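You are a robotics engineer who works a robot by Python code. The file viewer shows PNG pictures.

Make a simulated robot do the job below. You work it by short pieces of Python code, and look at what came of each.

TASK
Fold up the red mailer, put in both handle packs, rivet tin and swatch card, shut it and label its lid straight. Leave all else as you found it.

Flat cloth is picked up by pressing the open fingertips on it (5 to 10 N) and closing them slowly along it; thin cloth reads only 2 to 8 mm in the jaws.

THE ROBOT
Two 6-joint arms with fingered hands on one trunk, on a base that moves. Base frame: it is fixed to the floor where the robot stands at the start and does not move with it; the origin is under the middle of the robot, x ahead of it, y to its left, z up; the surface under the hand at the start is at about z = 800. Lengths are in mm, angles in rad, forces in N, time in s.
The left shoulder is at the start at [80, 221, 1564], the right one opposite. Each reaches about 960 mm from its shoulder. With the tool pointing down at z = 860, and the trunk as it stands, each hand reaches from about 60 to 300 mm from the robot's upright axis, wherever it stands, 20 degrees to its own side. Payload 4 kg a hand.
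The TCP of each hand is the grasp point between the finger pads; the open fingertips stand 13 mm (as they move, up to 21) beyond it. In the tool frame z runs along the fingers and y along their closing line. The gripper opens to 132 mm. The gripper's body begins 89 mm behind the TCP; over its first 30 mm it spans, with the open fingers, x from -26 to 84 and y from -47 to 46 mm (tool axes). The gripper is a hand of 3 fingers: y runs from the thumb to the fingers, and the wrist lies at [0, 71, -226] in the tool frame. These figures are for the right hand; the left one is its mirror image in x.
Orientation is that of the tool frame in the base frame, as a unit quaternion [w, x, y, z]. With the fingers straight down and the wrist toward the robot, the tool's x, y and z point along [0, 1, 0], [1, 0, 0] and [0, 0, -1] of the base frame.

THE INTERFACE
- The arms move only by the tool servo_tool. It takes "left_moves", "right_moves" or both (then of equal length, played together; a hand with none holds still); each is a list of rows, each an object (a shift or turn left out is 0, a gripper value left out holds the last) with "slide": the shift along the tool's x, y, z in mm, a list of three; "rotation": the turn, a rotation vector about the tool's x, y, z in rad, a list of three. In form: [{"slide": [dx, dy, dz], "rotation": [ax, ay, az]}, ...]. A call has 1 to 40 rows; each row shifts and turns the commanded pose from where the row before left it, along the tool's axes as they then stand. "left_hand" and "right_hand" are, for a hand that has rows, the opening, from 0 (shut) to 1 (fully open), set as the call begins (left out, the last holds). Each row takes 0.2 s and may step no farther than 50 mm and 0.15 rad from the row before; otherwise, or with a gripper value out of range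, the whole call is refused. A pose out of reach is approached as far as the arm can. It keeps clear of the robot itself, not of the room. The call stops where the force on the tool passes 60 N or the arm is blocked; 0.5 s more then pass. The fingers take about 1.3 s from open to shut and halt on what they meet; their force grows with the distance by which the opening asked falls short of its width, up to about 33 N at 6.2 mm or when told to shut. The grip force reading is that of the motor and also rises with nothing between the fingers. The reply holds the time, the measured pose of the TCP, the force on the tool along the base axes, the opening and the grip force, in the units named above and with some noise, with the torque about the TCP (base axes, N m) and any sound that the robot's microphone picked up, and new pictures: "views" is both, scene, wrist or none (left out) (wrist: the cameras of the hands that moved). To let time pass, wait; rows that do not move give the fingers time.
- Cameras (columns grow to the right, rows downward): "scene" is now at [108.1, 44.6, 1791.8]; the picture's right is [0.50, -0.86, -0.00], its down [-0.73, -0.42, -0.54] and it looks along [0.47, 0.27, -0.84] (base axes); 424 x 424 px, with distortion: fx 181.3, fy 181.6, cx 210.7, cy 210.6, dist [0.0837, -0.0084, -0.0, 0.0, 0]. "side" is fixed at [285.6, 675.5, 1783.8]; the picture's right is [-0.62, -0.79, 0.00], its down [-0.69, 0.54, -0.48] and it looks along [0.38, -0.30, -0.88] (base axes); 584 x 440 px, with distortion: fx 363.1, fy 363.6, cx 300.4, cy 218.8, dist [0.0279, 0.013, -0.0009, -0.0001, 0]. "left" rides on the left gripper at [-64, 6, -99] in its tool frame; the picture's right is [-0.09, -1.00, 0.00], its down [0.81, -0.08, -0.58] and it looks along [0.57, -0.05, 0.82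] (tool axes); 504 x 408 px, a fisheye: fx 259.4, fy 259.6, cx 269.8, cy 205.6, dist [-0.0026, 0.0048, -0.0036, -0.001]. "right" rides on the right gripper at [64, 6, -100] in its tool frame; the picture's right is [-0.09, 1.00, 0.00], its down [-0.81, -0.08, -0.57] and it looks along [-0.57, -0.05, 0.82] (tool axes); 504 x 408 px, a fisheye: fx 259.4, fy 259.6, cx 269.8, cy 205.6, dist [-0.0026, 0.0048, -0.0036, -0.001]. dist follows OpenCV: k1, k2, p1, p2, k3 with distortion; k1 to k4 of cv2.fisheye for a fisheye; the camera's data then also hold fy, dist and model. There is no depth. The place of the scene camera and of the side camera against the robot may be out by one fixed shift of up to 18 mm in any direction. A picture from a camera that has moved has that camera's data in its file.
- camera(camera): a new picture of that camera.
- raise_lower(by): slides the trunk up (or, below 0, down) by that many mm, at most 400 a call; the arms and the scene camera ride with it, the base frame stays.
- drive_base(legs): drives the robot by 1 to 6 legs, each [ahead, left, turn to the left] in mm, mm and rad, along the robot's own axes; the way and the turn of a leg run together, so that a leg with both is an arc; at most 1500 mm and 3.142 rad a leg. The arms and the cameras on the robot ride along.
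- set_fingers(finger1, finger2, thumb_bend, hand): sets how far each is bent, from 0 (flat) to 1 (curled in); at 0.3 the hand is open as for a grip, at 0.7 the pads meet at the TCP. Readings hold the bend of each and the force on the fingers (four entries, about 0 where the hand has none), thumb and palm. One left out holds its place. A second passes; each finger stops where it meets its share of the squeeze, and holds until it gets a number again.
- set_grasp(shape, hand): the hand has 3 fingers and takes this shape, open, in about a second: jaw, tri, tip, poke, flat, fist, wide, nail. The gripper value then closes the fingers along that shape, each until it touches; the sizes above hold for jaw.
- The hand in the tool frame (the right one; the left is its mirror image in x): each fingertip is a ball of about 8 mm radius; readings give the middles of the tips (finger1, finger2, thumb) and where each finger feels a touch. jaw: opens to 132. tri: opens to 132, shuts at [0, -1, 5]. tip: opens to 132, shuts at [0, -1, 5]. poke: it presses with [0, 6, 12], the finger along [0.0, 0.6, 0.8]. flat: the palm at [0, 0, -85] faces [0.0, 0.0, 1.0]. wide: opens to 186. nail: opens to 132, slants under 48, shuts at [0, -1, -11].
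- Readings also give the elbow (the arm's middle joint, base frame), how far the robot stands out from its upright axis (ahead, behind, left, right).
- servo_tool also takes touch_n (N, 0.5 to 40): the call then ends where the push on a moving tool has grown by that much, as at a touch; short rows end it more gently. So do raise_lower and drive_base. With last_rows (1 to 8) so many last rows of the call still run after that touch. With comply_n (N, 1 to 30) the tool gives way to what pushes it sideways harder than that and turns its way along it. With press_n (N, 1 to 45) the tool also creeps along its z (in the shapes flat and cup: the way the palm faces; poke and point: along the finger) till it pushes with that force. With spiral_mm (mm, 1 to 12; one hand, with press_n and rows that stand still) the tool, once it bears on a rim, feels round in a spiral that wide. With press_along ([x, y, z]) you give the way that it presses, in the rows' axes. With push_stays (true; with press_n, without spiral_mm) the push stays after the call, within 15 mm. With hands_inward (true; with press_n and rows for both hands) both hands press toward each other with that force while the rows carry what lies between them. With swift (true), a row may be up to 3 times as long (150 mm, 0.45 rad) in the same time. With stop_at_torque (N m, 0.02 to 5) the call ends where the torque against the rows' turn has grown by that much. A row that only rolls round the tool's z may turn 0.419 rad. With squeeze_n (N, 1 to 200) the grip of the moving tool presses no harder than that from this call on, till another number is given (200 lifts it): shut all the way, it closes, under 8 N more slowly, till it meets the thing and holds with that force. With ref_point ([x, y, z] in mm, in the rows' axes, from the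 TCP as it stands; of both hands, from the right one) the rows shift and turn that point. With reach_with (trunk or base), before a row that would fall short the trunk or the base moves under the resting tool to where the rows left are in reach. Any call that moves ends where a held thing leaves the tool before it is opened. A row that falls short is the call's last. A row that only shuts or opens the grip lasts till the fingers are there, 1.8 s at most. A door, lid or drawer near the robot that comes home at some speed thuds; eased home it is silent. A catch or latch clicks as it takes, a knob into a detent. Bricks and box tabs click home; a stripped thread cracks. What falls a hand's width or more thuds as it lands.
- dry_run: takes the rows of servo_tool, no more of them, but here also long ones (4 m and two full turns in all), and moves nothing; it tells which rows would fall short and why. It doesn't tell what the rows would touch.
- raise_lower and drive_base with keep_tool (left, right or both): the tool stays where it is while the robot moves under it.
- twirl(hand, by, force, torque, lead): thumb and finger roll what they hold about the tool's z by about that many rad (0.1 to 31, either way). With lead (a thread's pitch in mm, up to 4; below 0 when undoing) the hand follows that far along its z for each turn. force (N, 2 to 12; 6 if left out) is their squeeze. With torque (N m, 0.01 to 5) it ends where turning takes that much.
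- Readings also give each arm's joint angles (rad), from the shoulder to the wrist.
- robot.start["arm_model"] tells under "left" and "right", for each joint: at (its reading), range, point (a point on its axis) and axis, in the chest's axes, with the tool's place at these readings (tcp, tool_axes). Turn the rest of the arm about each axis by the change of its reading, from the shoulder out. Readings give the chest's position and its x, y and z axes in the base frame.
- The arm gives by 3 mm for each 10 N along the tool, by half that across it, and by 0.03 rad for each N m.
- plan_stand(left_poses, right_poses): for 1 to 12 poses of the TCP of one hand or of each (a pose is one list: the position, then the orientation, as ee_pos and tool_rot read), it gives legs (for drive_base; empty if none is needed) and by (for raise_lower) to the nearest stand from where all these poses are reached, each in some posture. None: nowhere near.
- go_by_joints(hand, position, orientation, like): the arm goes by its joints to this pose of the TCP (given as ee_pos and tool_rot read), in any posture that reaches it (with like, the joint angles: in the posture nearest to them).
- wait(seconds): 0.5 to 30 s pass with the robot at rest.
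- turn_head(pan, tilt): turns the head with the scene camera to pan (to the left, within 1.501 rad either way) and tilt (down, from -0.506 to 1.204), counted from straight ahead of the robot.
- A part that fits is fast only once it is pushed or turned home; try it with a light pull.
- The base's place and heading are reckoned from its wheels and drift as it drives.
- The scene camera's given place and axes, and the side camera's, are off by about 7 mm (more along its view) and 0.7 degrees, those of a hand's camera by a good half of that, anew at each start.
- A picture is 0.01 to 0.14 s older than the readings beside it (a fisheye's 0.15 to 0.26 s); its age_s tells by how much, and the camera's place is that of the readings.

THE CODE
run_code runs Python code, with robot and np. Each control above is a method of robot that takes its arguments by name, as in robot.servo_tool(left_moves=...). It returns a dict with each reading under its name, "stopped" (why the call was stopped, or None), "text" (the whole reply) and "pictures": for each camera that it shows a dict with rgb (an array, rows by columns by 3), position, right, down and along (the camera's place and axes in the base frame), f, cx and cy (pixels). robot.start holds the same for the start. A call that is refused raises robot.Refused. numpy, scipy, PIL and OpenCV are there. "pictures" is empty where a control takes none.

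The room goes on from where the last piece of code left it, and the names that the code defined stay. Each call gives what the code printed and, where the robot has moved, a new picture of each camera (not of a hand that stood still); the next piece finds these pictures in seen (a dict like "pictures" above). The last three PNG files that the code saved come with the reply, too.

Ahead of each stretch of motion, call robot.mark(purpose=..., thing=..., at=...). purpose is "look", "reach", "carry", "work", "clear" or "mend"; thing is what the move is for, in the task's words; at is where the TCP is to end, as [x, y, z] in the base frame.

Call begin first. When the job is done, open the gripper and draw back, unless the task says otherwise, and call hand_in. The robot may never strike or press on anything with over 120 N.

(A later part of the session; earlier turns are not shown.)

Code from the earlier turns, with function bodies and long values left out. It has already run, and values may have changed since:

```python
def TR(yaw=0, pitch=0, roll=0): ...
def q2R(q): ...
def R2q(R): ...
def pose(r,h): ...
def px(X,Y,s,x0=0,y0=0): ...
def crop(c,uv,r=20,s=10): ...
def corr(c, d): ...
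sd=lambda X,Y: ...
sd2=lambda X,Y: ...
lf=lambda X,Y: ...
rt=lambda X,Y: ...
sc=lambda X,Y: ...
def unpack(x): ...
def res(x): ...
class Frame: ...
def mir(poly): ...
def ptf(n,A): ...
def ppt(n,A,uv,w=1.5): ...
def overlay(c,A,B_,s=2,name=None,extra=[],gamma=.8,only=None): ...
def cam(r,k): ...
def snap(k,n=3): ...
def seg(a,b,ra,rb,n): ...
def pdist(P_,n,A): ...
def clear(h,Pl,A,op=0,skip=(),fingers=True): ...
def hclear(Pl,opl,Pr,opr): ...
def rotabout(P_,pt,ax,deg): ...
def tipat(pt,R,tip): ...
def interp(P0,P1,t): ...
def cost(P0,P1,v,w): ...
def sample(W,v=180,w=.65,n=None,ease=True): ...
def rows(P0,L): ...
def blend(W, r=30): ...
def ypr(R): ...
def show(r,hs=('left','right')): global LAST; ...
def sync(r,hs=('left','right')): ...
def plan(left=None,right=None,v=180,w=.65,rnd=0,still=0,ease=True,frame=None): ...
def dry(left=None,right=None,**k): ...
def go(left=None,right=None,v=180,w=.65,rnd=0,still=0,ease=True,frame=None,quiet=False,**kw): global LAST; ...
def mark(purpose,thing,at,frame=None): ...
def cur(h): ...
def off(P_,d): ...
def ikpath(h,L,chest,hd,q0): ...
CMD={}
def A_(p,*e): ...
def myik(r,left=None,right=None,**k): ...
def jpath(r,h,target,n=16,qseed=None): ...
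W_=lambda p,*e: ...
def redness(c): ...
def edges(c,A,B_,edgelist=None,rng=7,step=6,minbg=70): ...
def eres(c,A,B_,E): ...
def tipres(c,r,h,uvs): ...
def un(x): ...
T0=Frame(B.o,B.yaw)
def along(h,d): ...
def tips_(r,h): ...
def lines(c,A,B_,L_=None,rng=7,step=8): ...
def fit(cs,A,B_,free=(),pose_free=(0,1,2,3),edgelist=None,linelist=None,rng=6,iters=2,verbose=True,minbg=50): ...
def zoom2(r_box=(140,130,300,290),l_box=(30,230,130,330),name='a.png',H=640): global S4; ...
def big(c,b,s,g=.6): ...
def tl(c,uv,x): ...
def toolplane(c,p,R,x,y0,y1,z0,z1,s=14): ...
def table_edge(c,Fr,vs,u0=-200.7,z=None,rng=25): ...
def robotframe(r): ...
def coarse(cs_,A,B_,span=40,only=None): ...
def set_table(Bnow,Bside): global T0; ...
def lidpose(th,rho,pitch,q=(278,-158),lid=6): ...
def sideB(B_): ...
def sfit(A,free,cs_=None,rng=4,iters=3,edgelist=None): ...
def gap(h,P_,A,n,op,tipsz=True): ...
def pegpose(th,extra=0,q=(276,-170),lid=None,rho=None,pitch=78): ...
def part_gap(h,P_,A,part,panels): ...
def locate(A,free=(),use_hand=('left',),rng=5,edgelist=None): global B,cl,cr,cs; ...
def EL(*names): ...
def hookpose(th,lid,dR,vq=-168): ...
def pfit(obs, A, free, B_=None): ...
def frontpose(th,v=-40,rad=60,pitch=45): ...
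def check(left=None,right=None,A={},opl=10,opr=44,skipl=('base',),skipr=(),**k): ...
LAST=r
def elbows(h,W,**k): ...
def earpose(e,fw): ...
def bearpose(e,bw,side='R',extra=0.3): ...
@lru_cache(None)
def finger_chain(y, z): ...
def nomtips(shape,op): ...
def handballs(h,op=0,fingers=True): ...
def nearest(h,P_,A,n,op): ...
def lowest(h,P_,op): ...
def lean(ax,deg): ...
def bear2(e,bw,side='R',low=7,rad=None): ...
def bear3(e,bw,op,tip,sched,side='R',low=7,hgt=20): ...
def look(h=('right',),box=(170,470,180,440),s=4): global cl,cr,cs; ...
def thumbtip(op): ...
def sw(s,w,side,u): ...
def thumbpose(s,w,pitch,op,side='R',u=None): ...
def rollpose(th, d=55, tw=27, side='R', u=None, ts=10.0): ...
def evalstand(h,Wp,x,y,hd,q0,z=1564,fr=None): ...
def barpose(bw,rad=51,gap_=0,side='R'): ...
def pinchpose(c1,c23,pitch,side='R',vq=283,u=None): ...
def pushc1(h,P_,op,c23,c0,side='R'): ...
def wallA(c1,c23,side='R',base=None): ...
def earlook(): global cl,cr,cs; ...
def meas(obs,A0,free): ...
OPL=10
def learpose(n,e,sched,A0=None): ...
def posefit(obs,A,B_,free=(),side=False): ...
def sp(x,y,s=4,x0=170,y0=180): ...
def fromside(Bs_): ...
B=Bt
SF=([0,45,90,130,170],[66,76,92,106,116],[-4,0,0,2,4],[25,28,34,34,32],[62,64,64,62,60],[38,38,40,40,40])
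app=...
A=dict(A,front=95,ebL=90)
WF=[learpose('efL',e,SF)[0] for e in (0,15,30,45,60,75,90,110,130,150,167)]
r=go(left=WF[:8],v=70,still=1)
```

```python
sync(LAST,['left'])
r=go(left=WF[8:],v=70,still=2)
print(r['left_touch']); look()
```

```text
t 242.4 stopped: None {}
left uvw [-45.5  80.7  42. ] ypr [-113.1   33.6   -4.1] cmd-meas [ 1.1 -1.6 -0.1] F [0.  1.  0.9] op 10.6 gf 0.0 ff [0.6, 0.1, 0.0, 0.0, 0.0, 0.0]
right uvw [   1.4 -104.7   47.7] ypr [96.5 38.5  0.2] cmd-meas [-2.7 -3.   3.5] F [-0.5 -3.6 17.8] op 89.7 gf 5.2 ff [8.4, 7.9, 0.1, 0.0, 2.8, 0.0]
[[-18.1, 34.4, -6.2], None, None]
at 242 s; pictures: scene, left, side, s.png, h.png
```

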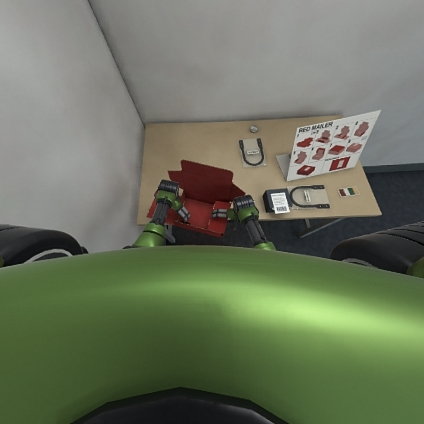

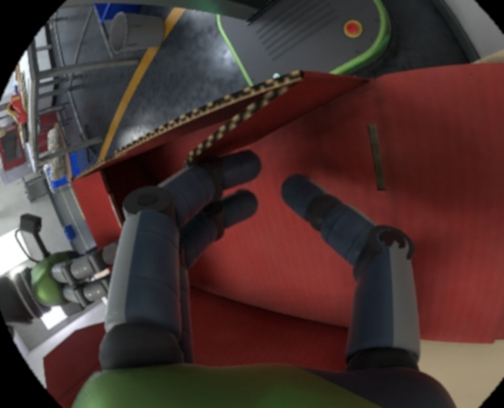

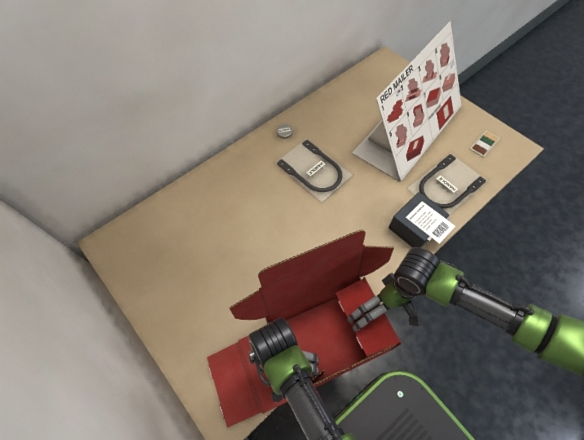

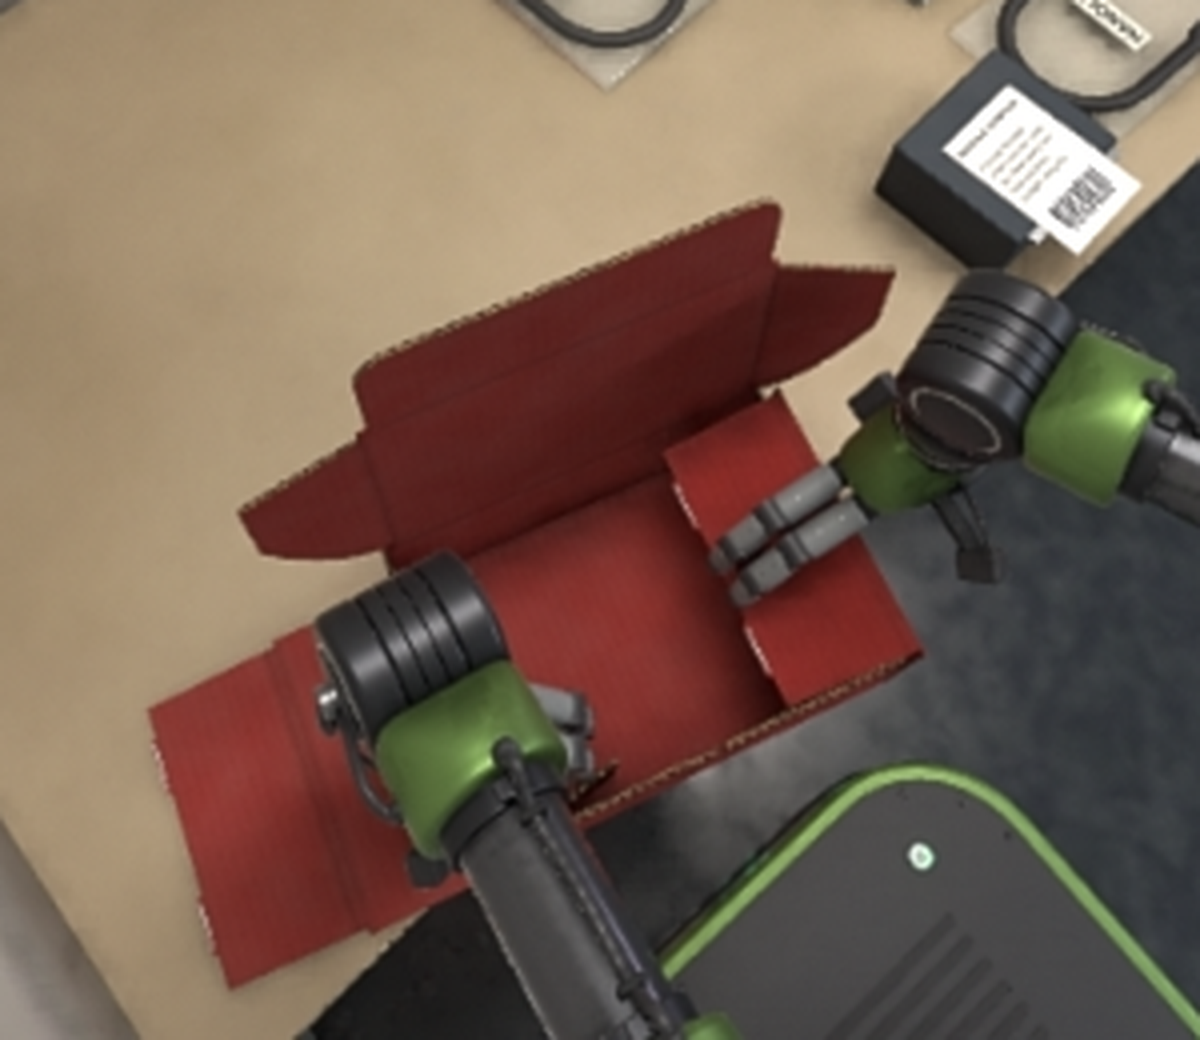

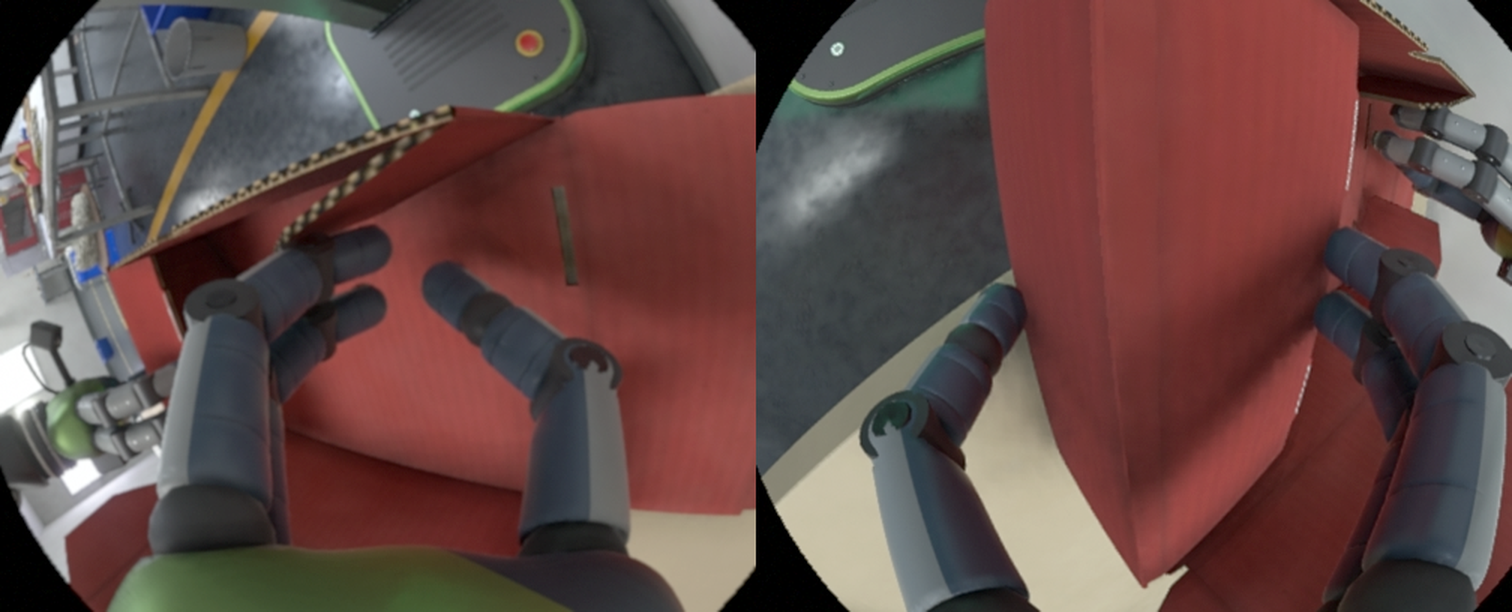

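```python
sync(LAST,['left']); P0=cur('left')
A=dict(A,efL=88)
BARJ=np.array([0,-28,-16.])
def lbar(gap_=0,rad=54,pit=54):
    R=TR(-92,pit)
    for s in np.arange(215,150,-.5):
        P_=tipat(ppt('efL',A,(-s,129+rad)),R,BARJ)
        if nearest('left',P_,A,'efL',OPL)[0]<gap_: break
    return P_
Pb=lbar(); print(Pb[0],nearest('left',Pb,A,'efL',OPL),clear('left',Pb,A,OPL,skip=('efL',)),hclear(Pb,10,rollpose(270)[0],11))
ret=[off(WF[8],(2,0,4)),off(WF[6],(0,4,8)),A_((-30,166,70),-90,40,0),A_((-33,150,102),-92,48,0),off(Pb,(0,4,14))]
check(left=ret,A=A,opl=OPL,opr=86,skipl=('base',),rnd=12,v=100); print([round(T0.l(B.w(p[0]+p[1]@np.array([0,71,-226])))[1]) for p in ret]); print(dry(left=ret,v=150).split('\n')[0])
r=go(left=[off(P0,(-7,-4,0))],v=35,still=1,quiet=True); print(r['left_finger forces'])
mark('reach','red mailer: hold the left front ear down',Pb[0])
r=go(left=ret,v=110,rnd=12,still=1)
look()
```

```text
[-29.9 101.5  93.7] (-0.3187416293529193, 'thm', array([-173.,  183.,   -1.])) [(31, 'thm', 'ebL'), (37, 'f2d', 'front')] (118, 'f1p', 'wrist')
L [(-8, 'thm', 'efL'), (-5, 'f2m', 'efL'), (10, 'f1d', 'efL'), (20, 'thd', 'efL'), (12, 'thd', 'efL')]
hands (119, 'f1m', 'f1d')
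left 0.70/5 0.70/5 0.71/5 0.71/5 0.70/5 0.65/5 0.58/5 0.52/5 0.49/5 0.48/5 0.48/5 [0.18, 0.05, 0.0, 1.36, 0.22, -1.53, -2.07]
[182, 237, 270, 282, 258]
every row is in reach
[0.7, 0.0, 0.1, 0.0, 0.0, 0.1]
t 245.7 stopped: None {}
left uvw [-28.5 102.9 107.3] ypr [-91.9  53.9  -0.3] cmd-meas [-1.4  2.6  0.4] F [ 0.6  0.9 -0.7] op 10.0 gf 0.1 ff [0.0, 0.0, 0.0, 0.1, 0.1, 0.0]
right uvw [   1.4 -104.6   47.7] ypr [96.5 38.5  0.2] cmd-meas [-2.7 -3.1  3.5] F [ 0.2 -4.  16.7] op 89.8 gf 4.7 ff [8.2, 7.8, 0.0, 0.0, 2.9, 0.1]
at 246 s; pictures: scene, left, side, s.png, h.png
```

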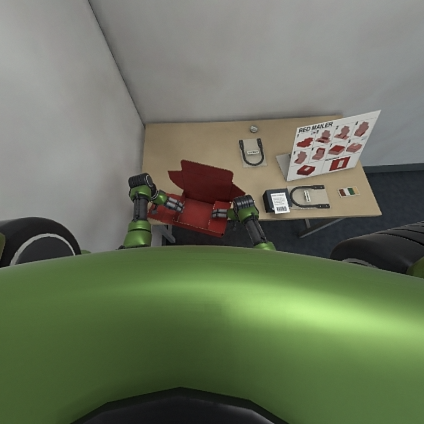

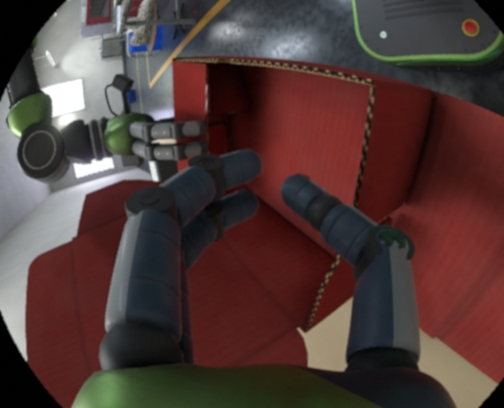

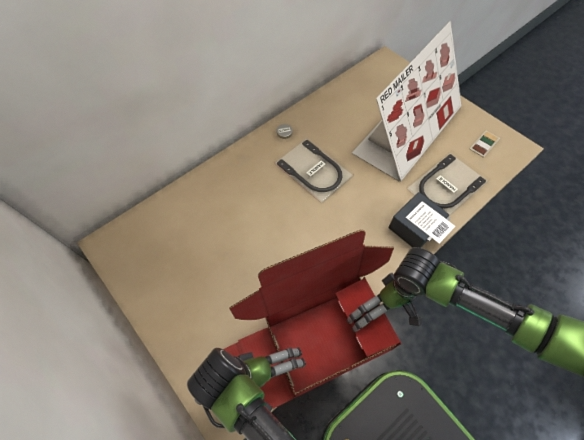

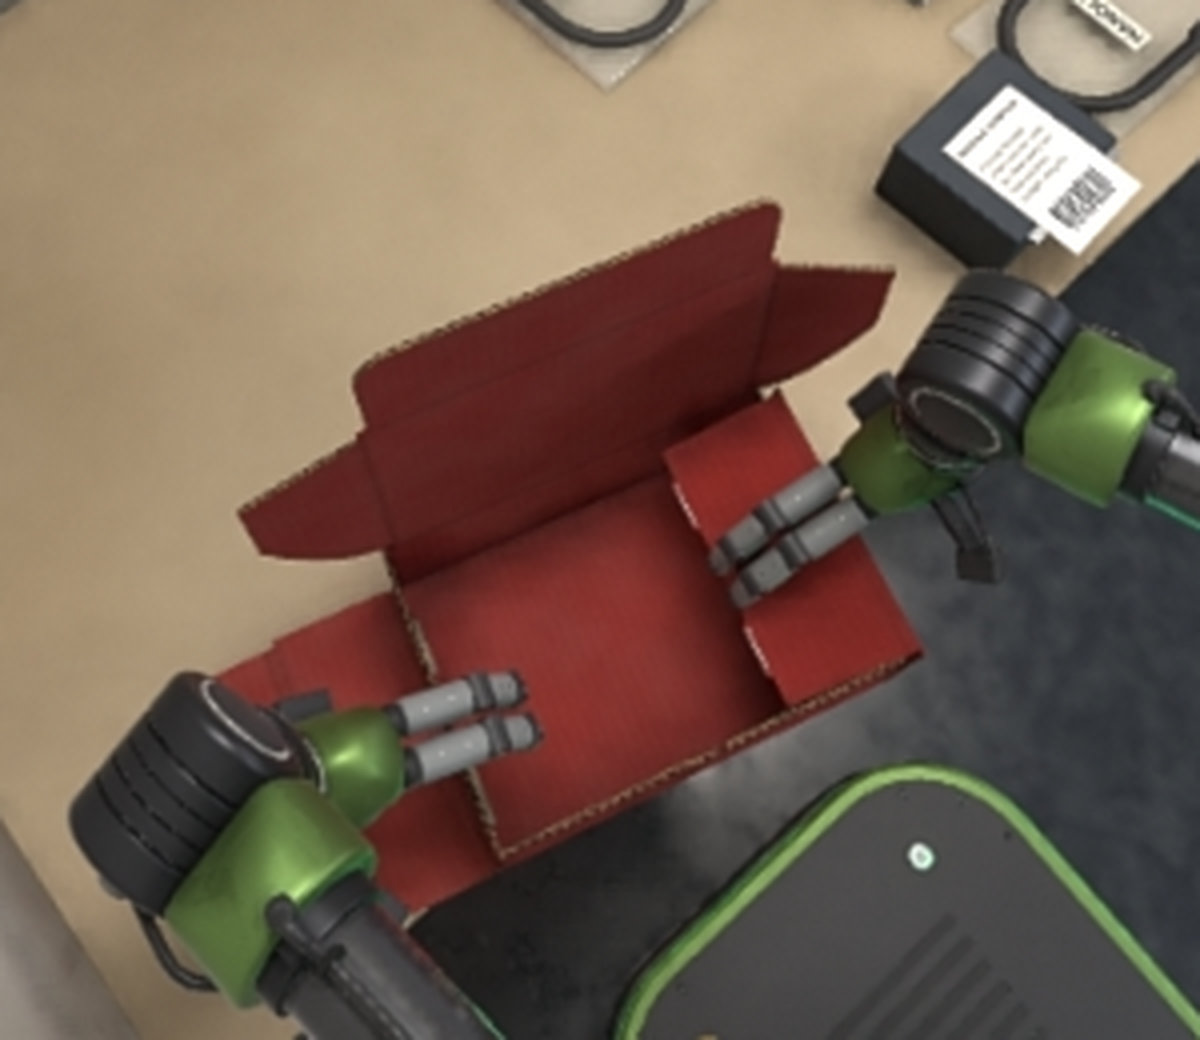

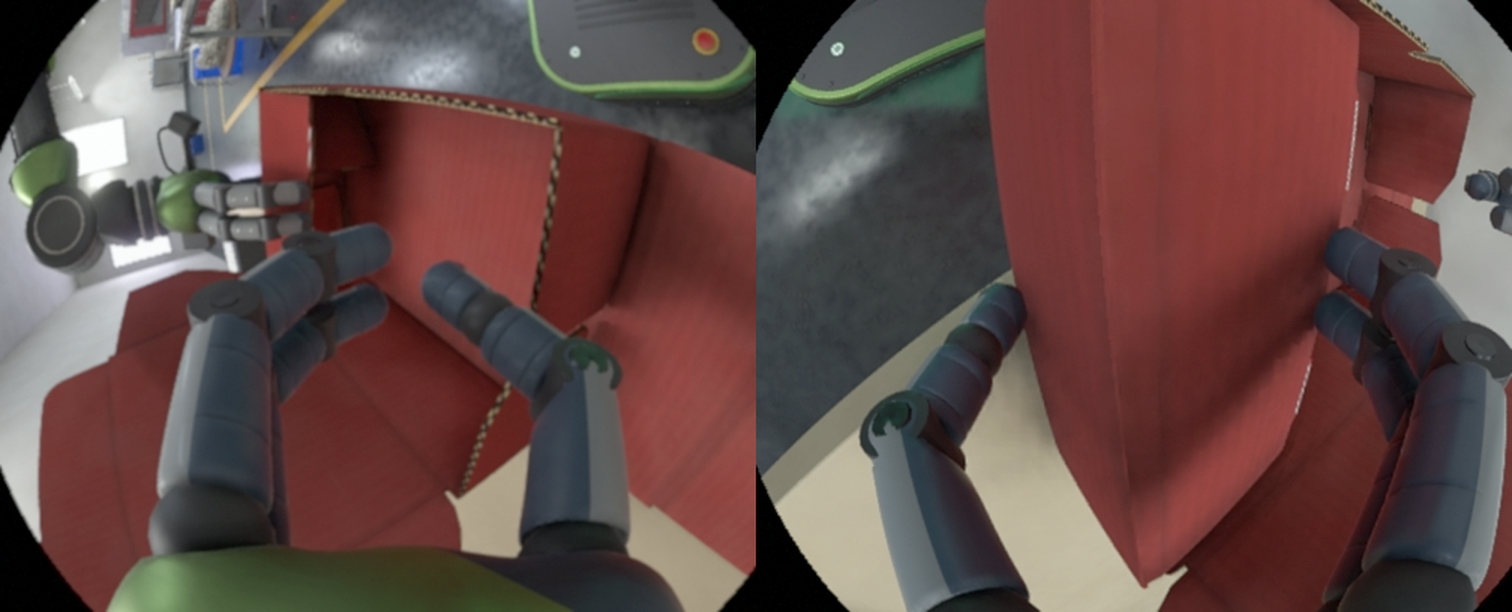

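```python
sync(LAST,['left']); cl=snap('left',4); cr=snap('right',3)
A2=pfit([(cl,B,'efL',(-166,129),(559/1.5,124/1.5)),(cl,B,'front',(-90,129),(652/1.5,141/1.5)),(cl,B,'ebL',(166,129),(463/1.5,494/1.5))],A,['front','back'])
overlay(cl,dict(A,ebR=95),B,s=3,name='l.png',gamma=.6)
```

```text
{'back': 87.6, 'lid': 3, 'dR': 16.0, 'front': 91.9, 'efR': 128, 'ebR': 114, 'outR': 82.8, 'strR': 90, 'inR': 16, 'dL': 0, 'efL': 88, 'ebL': 90} [-1.4 -0.2 -3.4 -4.5 -3.3 -1. ]
at 246 s; pictures: l.png
```

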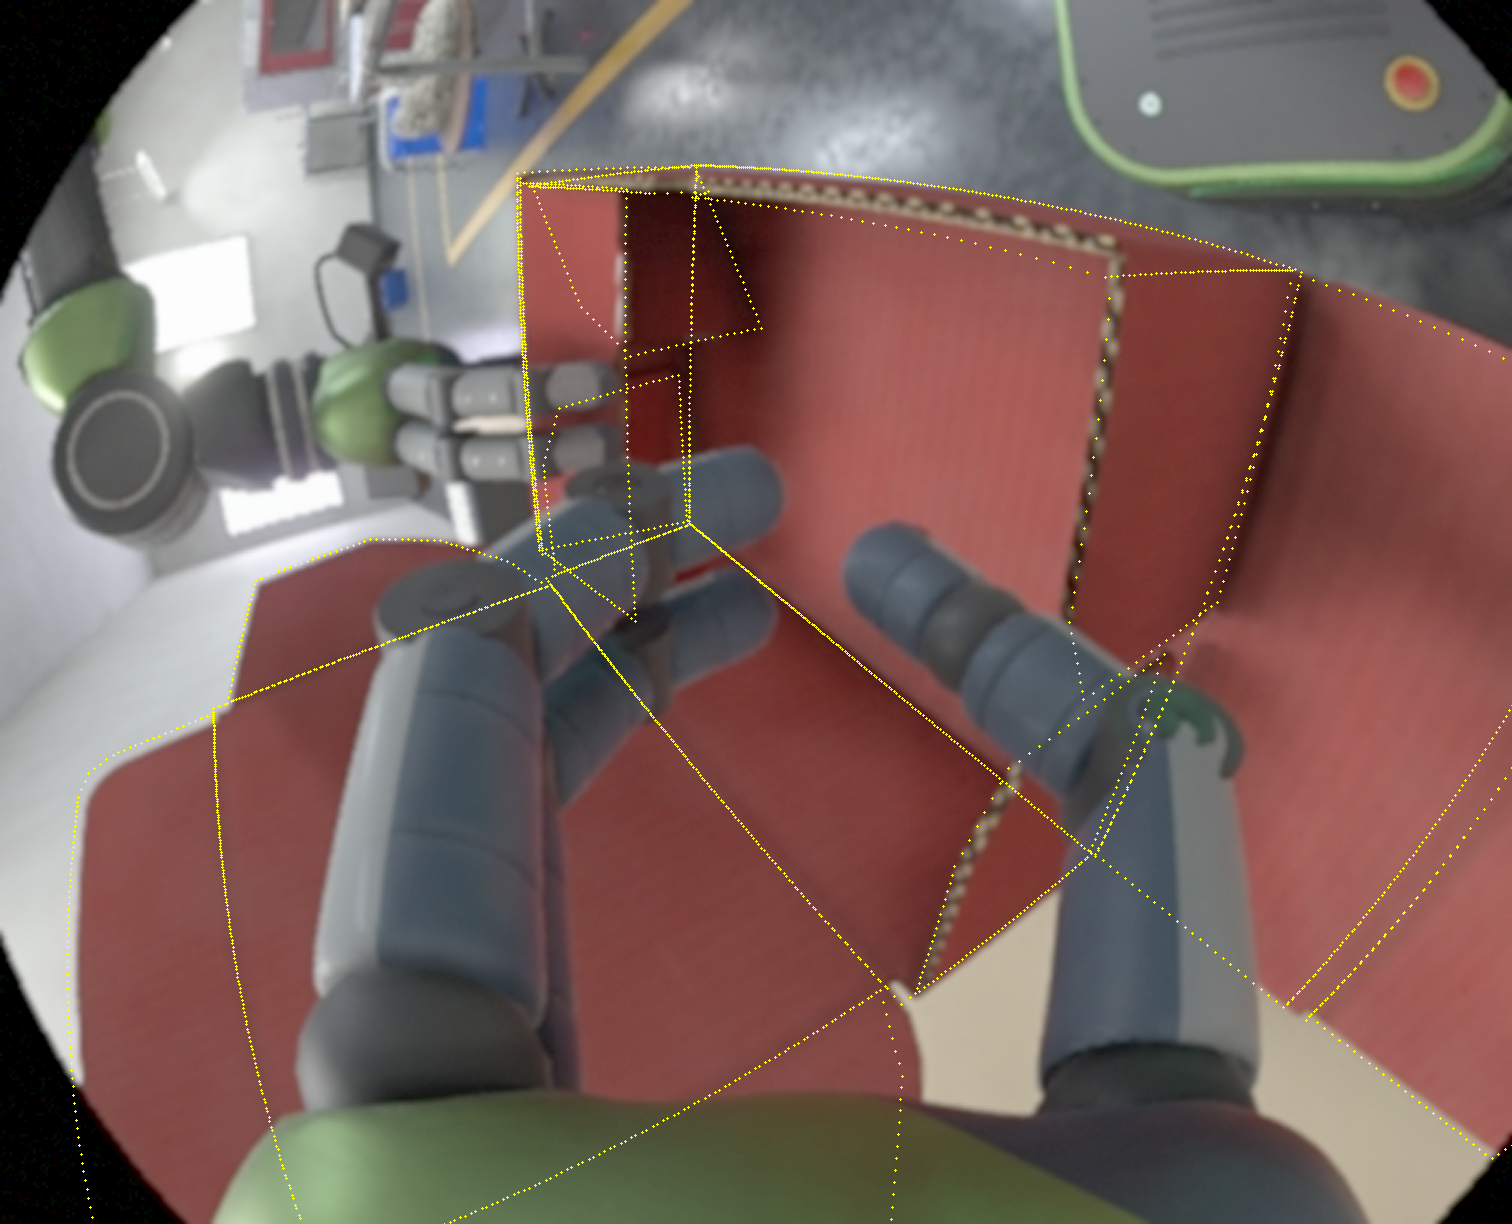

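```python
A=dict(A,front=92,back=87,ebR=95)
Pb=lbar(); print(Pb[0],cur('left')[0])
mark('work','red mailer: hold the left front ear down',Pb[0])
r=go(left=[off(Pb,(0,0,-4))],v=25,touch_n=4)
sync(r,['left'])
r=go(left=[cur('left')],press_n=15,press_along=along('left',(0,0,-1)),push_stays=True,still=5)
print(r['left_touch']); look()
```

```text
[-34.2 101.5  96.8] [-28.5 102.9 107.3]
t 247.5 stopped: stopped in row 5 (left hand): the force on the tool changed by as much as was asked; the commanded pose now lies on the row's line, as far along as the tool got {}
left uvw [-34.9 104.9  94.2] ypr [-91.9  53.7  -0.2] cmd-meas [ 0.7 -3.4 -1.4] F [ 1.3 -0.2  3.1] op 9.6 gf 0.1 ff [0.1, 0.1, 0.1, 0.0, 2.6, 0.0]
right uvw [   1.4 -104.6   47.7] ypr [96.5 38.5  0.2] cmd-meas [-2.7 -3.1  3.5] F [ 0.  -3.1 17. ] op 89.8 gf 4.9 ff [8.2, 7.8, 0.0, 0.1, 2.8, 0.0]
t 249.4 stopped: None {}
left uvw [-33.9 104.2  93.2] ypr [-92.   53.1   0. ] cmd-meas [-1.   0.7  1. ] F [-1.1  0.2 16.9] op 9.1 gf 0.2 ff [0.1, 0.1, 0.0, 0.0, 15.8, 0.0]
right uvw [   1.3 -104.8   47.4] ypr [96.4 38.7 -0.1] cmd-meas [-2.6 -2.9  3.8] F [ 0.7 -3.8 17. ] op 89.9 gf 5.0 ff [8.5, 8.0, 0.0, 0.0, 2.6, 0.0]
[None, None, [-1.1, -32.6, -9.2]]
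at 249 s; pictures: scene, left, side, s.png, h.png
```

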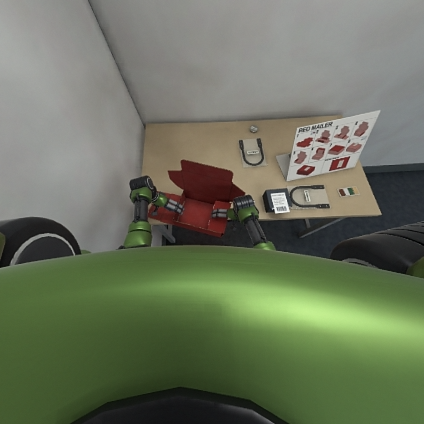

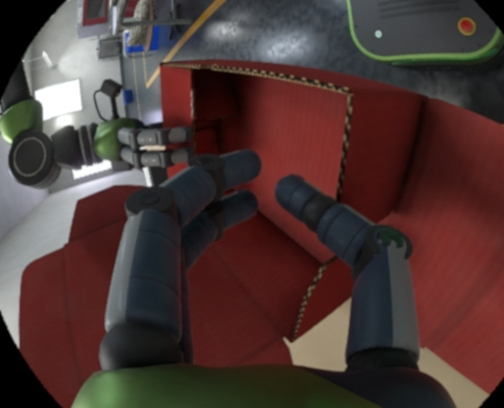

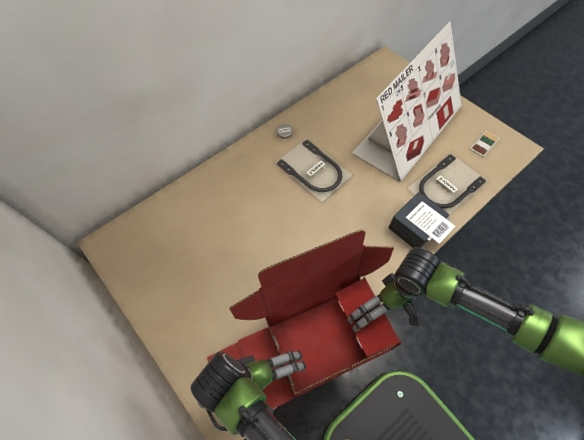

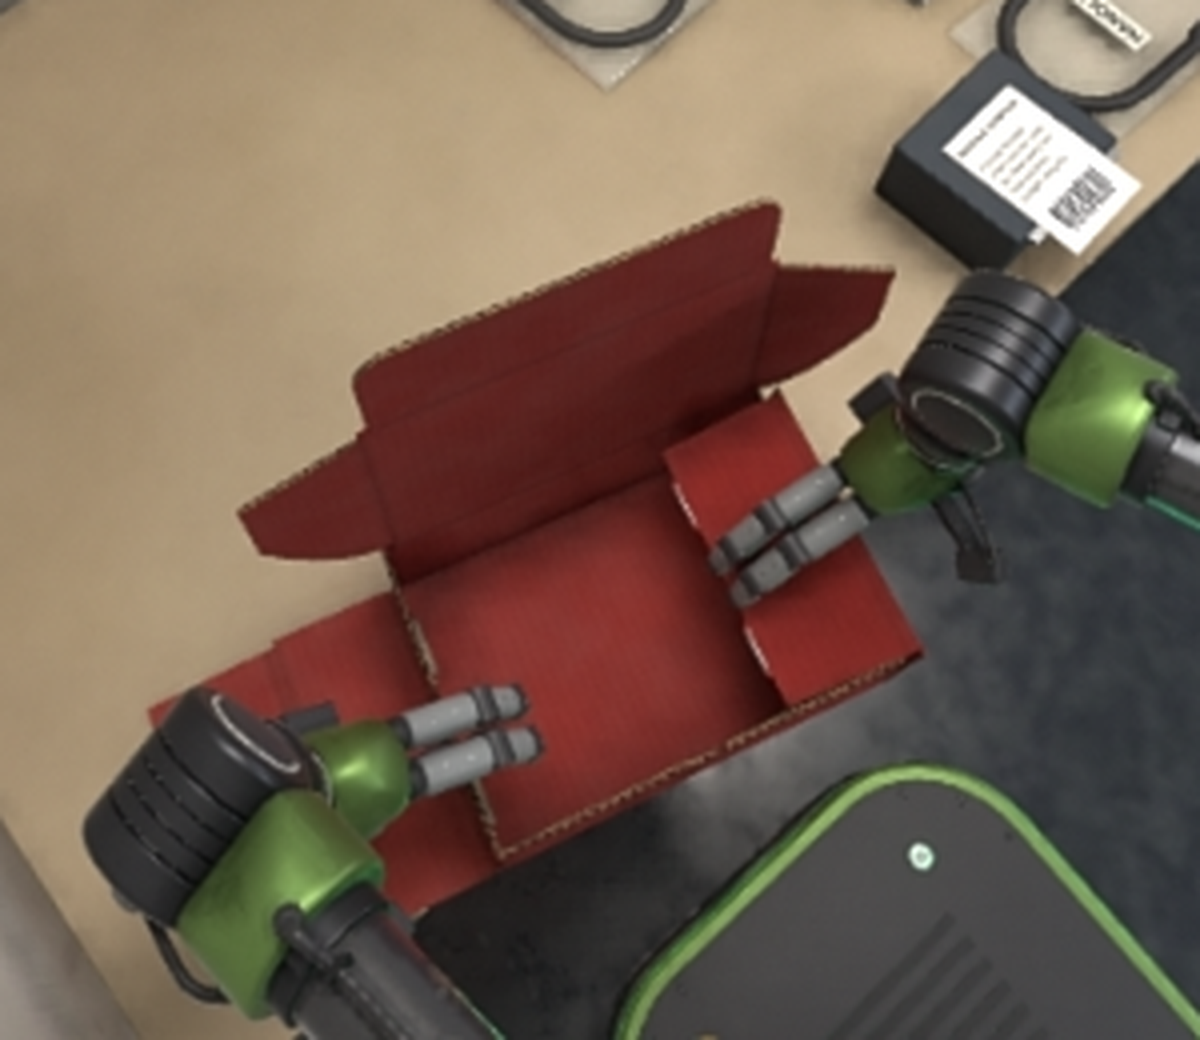

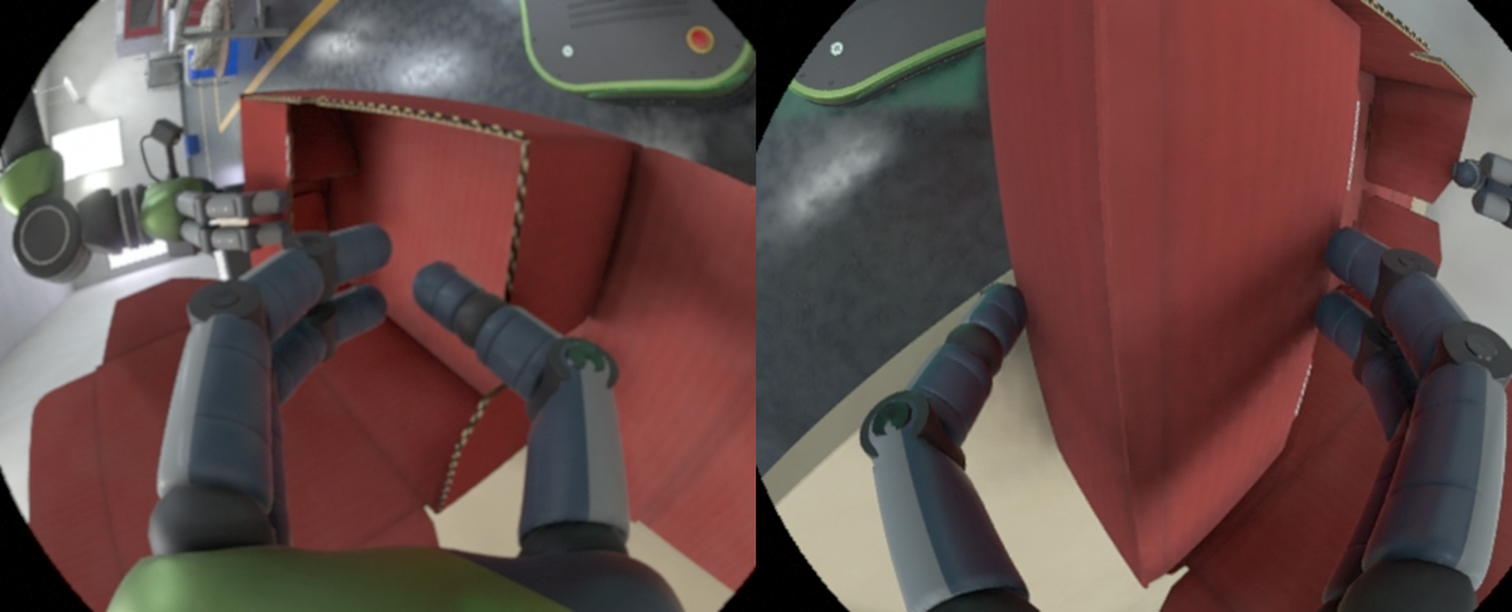

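```python
sync(LAST,['right']); CMD['right']=(CMD['right'][0]+B.R@np.array([0,.6,-4.5]),CMD['right'][1])
U0=0
P2,op2,_=rollpose(183,d=55,tw=28,ts=11); print(P2[0],ypr(P2[1]),op2)
mark('work','red mailer: roll the right inner wall down',P2[0])
r=go(right=[P2],v=22,right_hand=float(op2/132),still=3)
print(r['right_touch'],tips_(r,'right')); look()
```

```text
[   0.  -106.4   61.5] [90.  38.9  0. ] 78.68412654642805
t 251.7 stopped: None {}
left uvw [-33.2 105.5  97.4] ypr [-92.1  53.5   0.3] cmd-meas [-1.7 -0.6 -3.2] F [-1.9  0.5 15.1] op 10.9 gf 0.0 ff [0.0, 0.1, 0.1, 0.1, 15.2, 0.0]
right uvw [  -3.7 -106.6   59.6] ypr [90.4 37.4  0.2] cmd-meas [3.7 0.2 1.8] F [ 0.2 -2.7 -0.8] op 81.8 gf 5.2 ff [0.9, 1.2, 0.0, 0.0, 4.0, 0.0]
[[11.9, 41.4, 10.5], [-11.5, 41.5, 10.2], [-0.6, -44.9, 8.2]] [[ -15.6  -66.9   82.4]
 [   8.1  -66.5   82.6]
 [  -3.7 -144.2   24.7]]
at 252 s; pictures: scene, right, left, side, s.png, h.png
```

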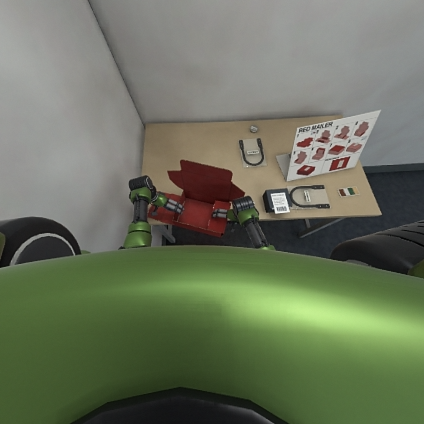

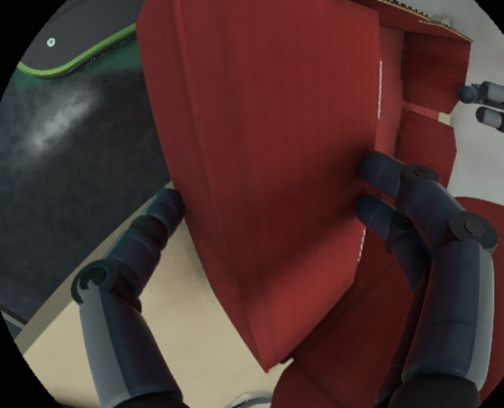

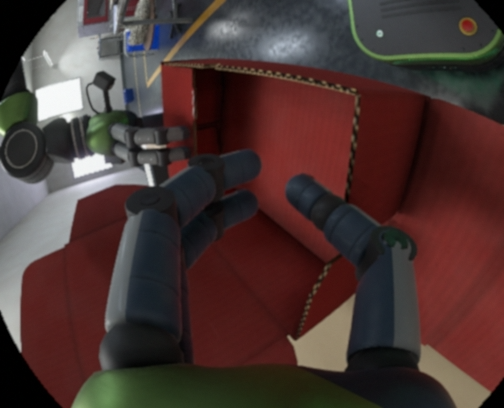

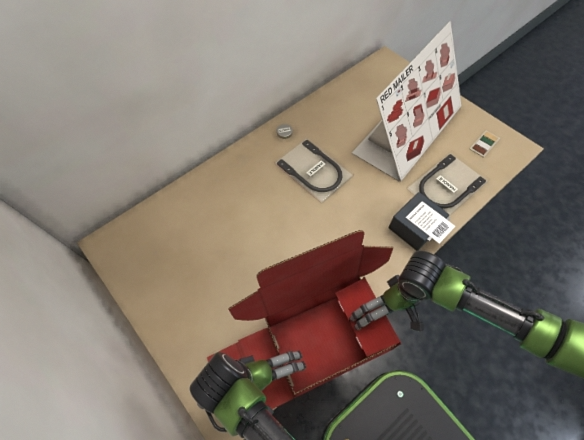

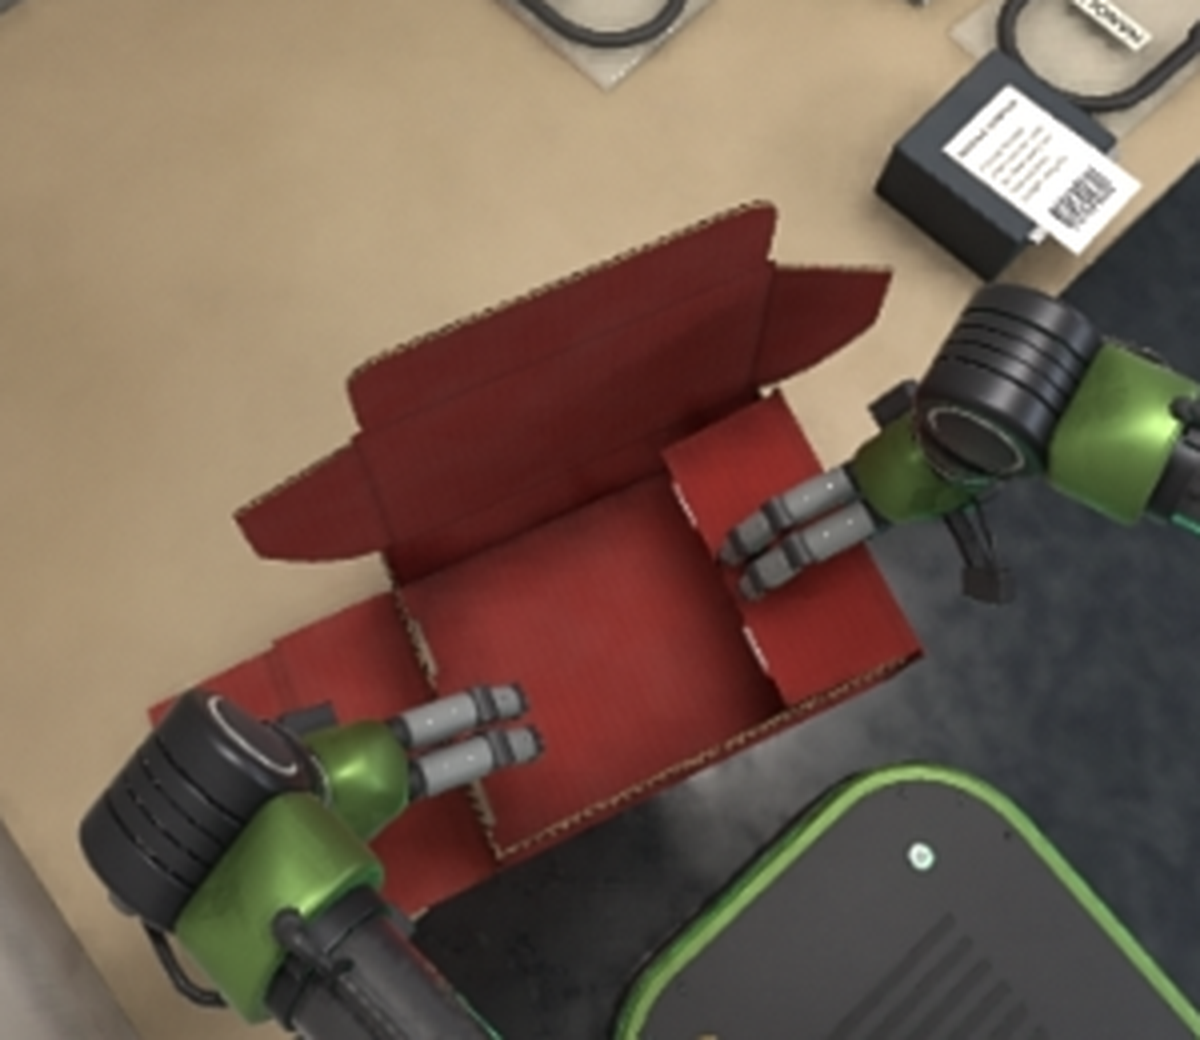

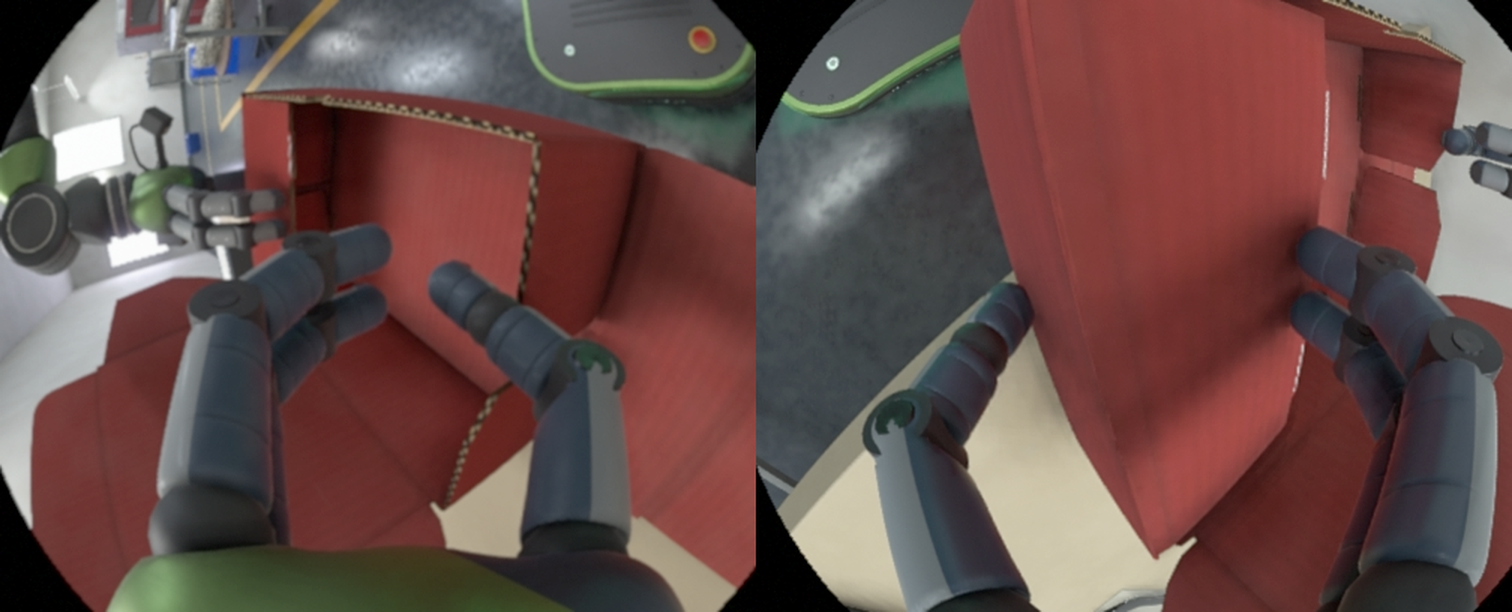

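```python
sync(LAST,['right'])
P3,op3,_=rollpose(222,d=56,tw=27,ts=8.5); print(P3[0],ypr(P3[1]),op3)
r=go(right=[P3],v=50,w=.45,ease=False,right_hand=float(op3/132),squeeze_n=20,still=3)
print(r['right_touch'],tips_(r,'right')); look()
```

```text
[   0.  -107.5   42.9] [90.  20.3  0. ] 52.09478447638334
t 253.7 stopped: stopped in row 7 (right hand): the held thing left the tool; the commanded pose is now the measured one {}
left uvw [-34.4 104.5  95.6] ypr [-91.9  53.5   0.3] cmd-meas [-0.5  0.4 -1.4] F [-2.1 -0.2 14.9] op 9.0 gf 0.1 ff [0.0, 0.0, 0.0, 0.0, 13.4, 0.1]
right uvw [   2.4 -104.9   45. ] ypr [90.2 20.9 -0.4] cmd-meas [-2.4 -2.6 -2.1] F [-1.9  1.   1.1] op 64.3 gf 4.7 ff [1.6, 2.1, 0.0, 0.0, 3.4, 0.1]
[[11.9, 33.1, 9.3], [-11.4, 32.9, 8.9], [0.1, -35.8, 6.4]] [[ -10.   -66.5   54.6]
 [  14.2  -66.1   53.9]
 [   2.1 -143.6   24.7]]
at 254 s; pictures: scene, right, side, s.png, h.png
```

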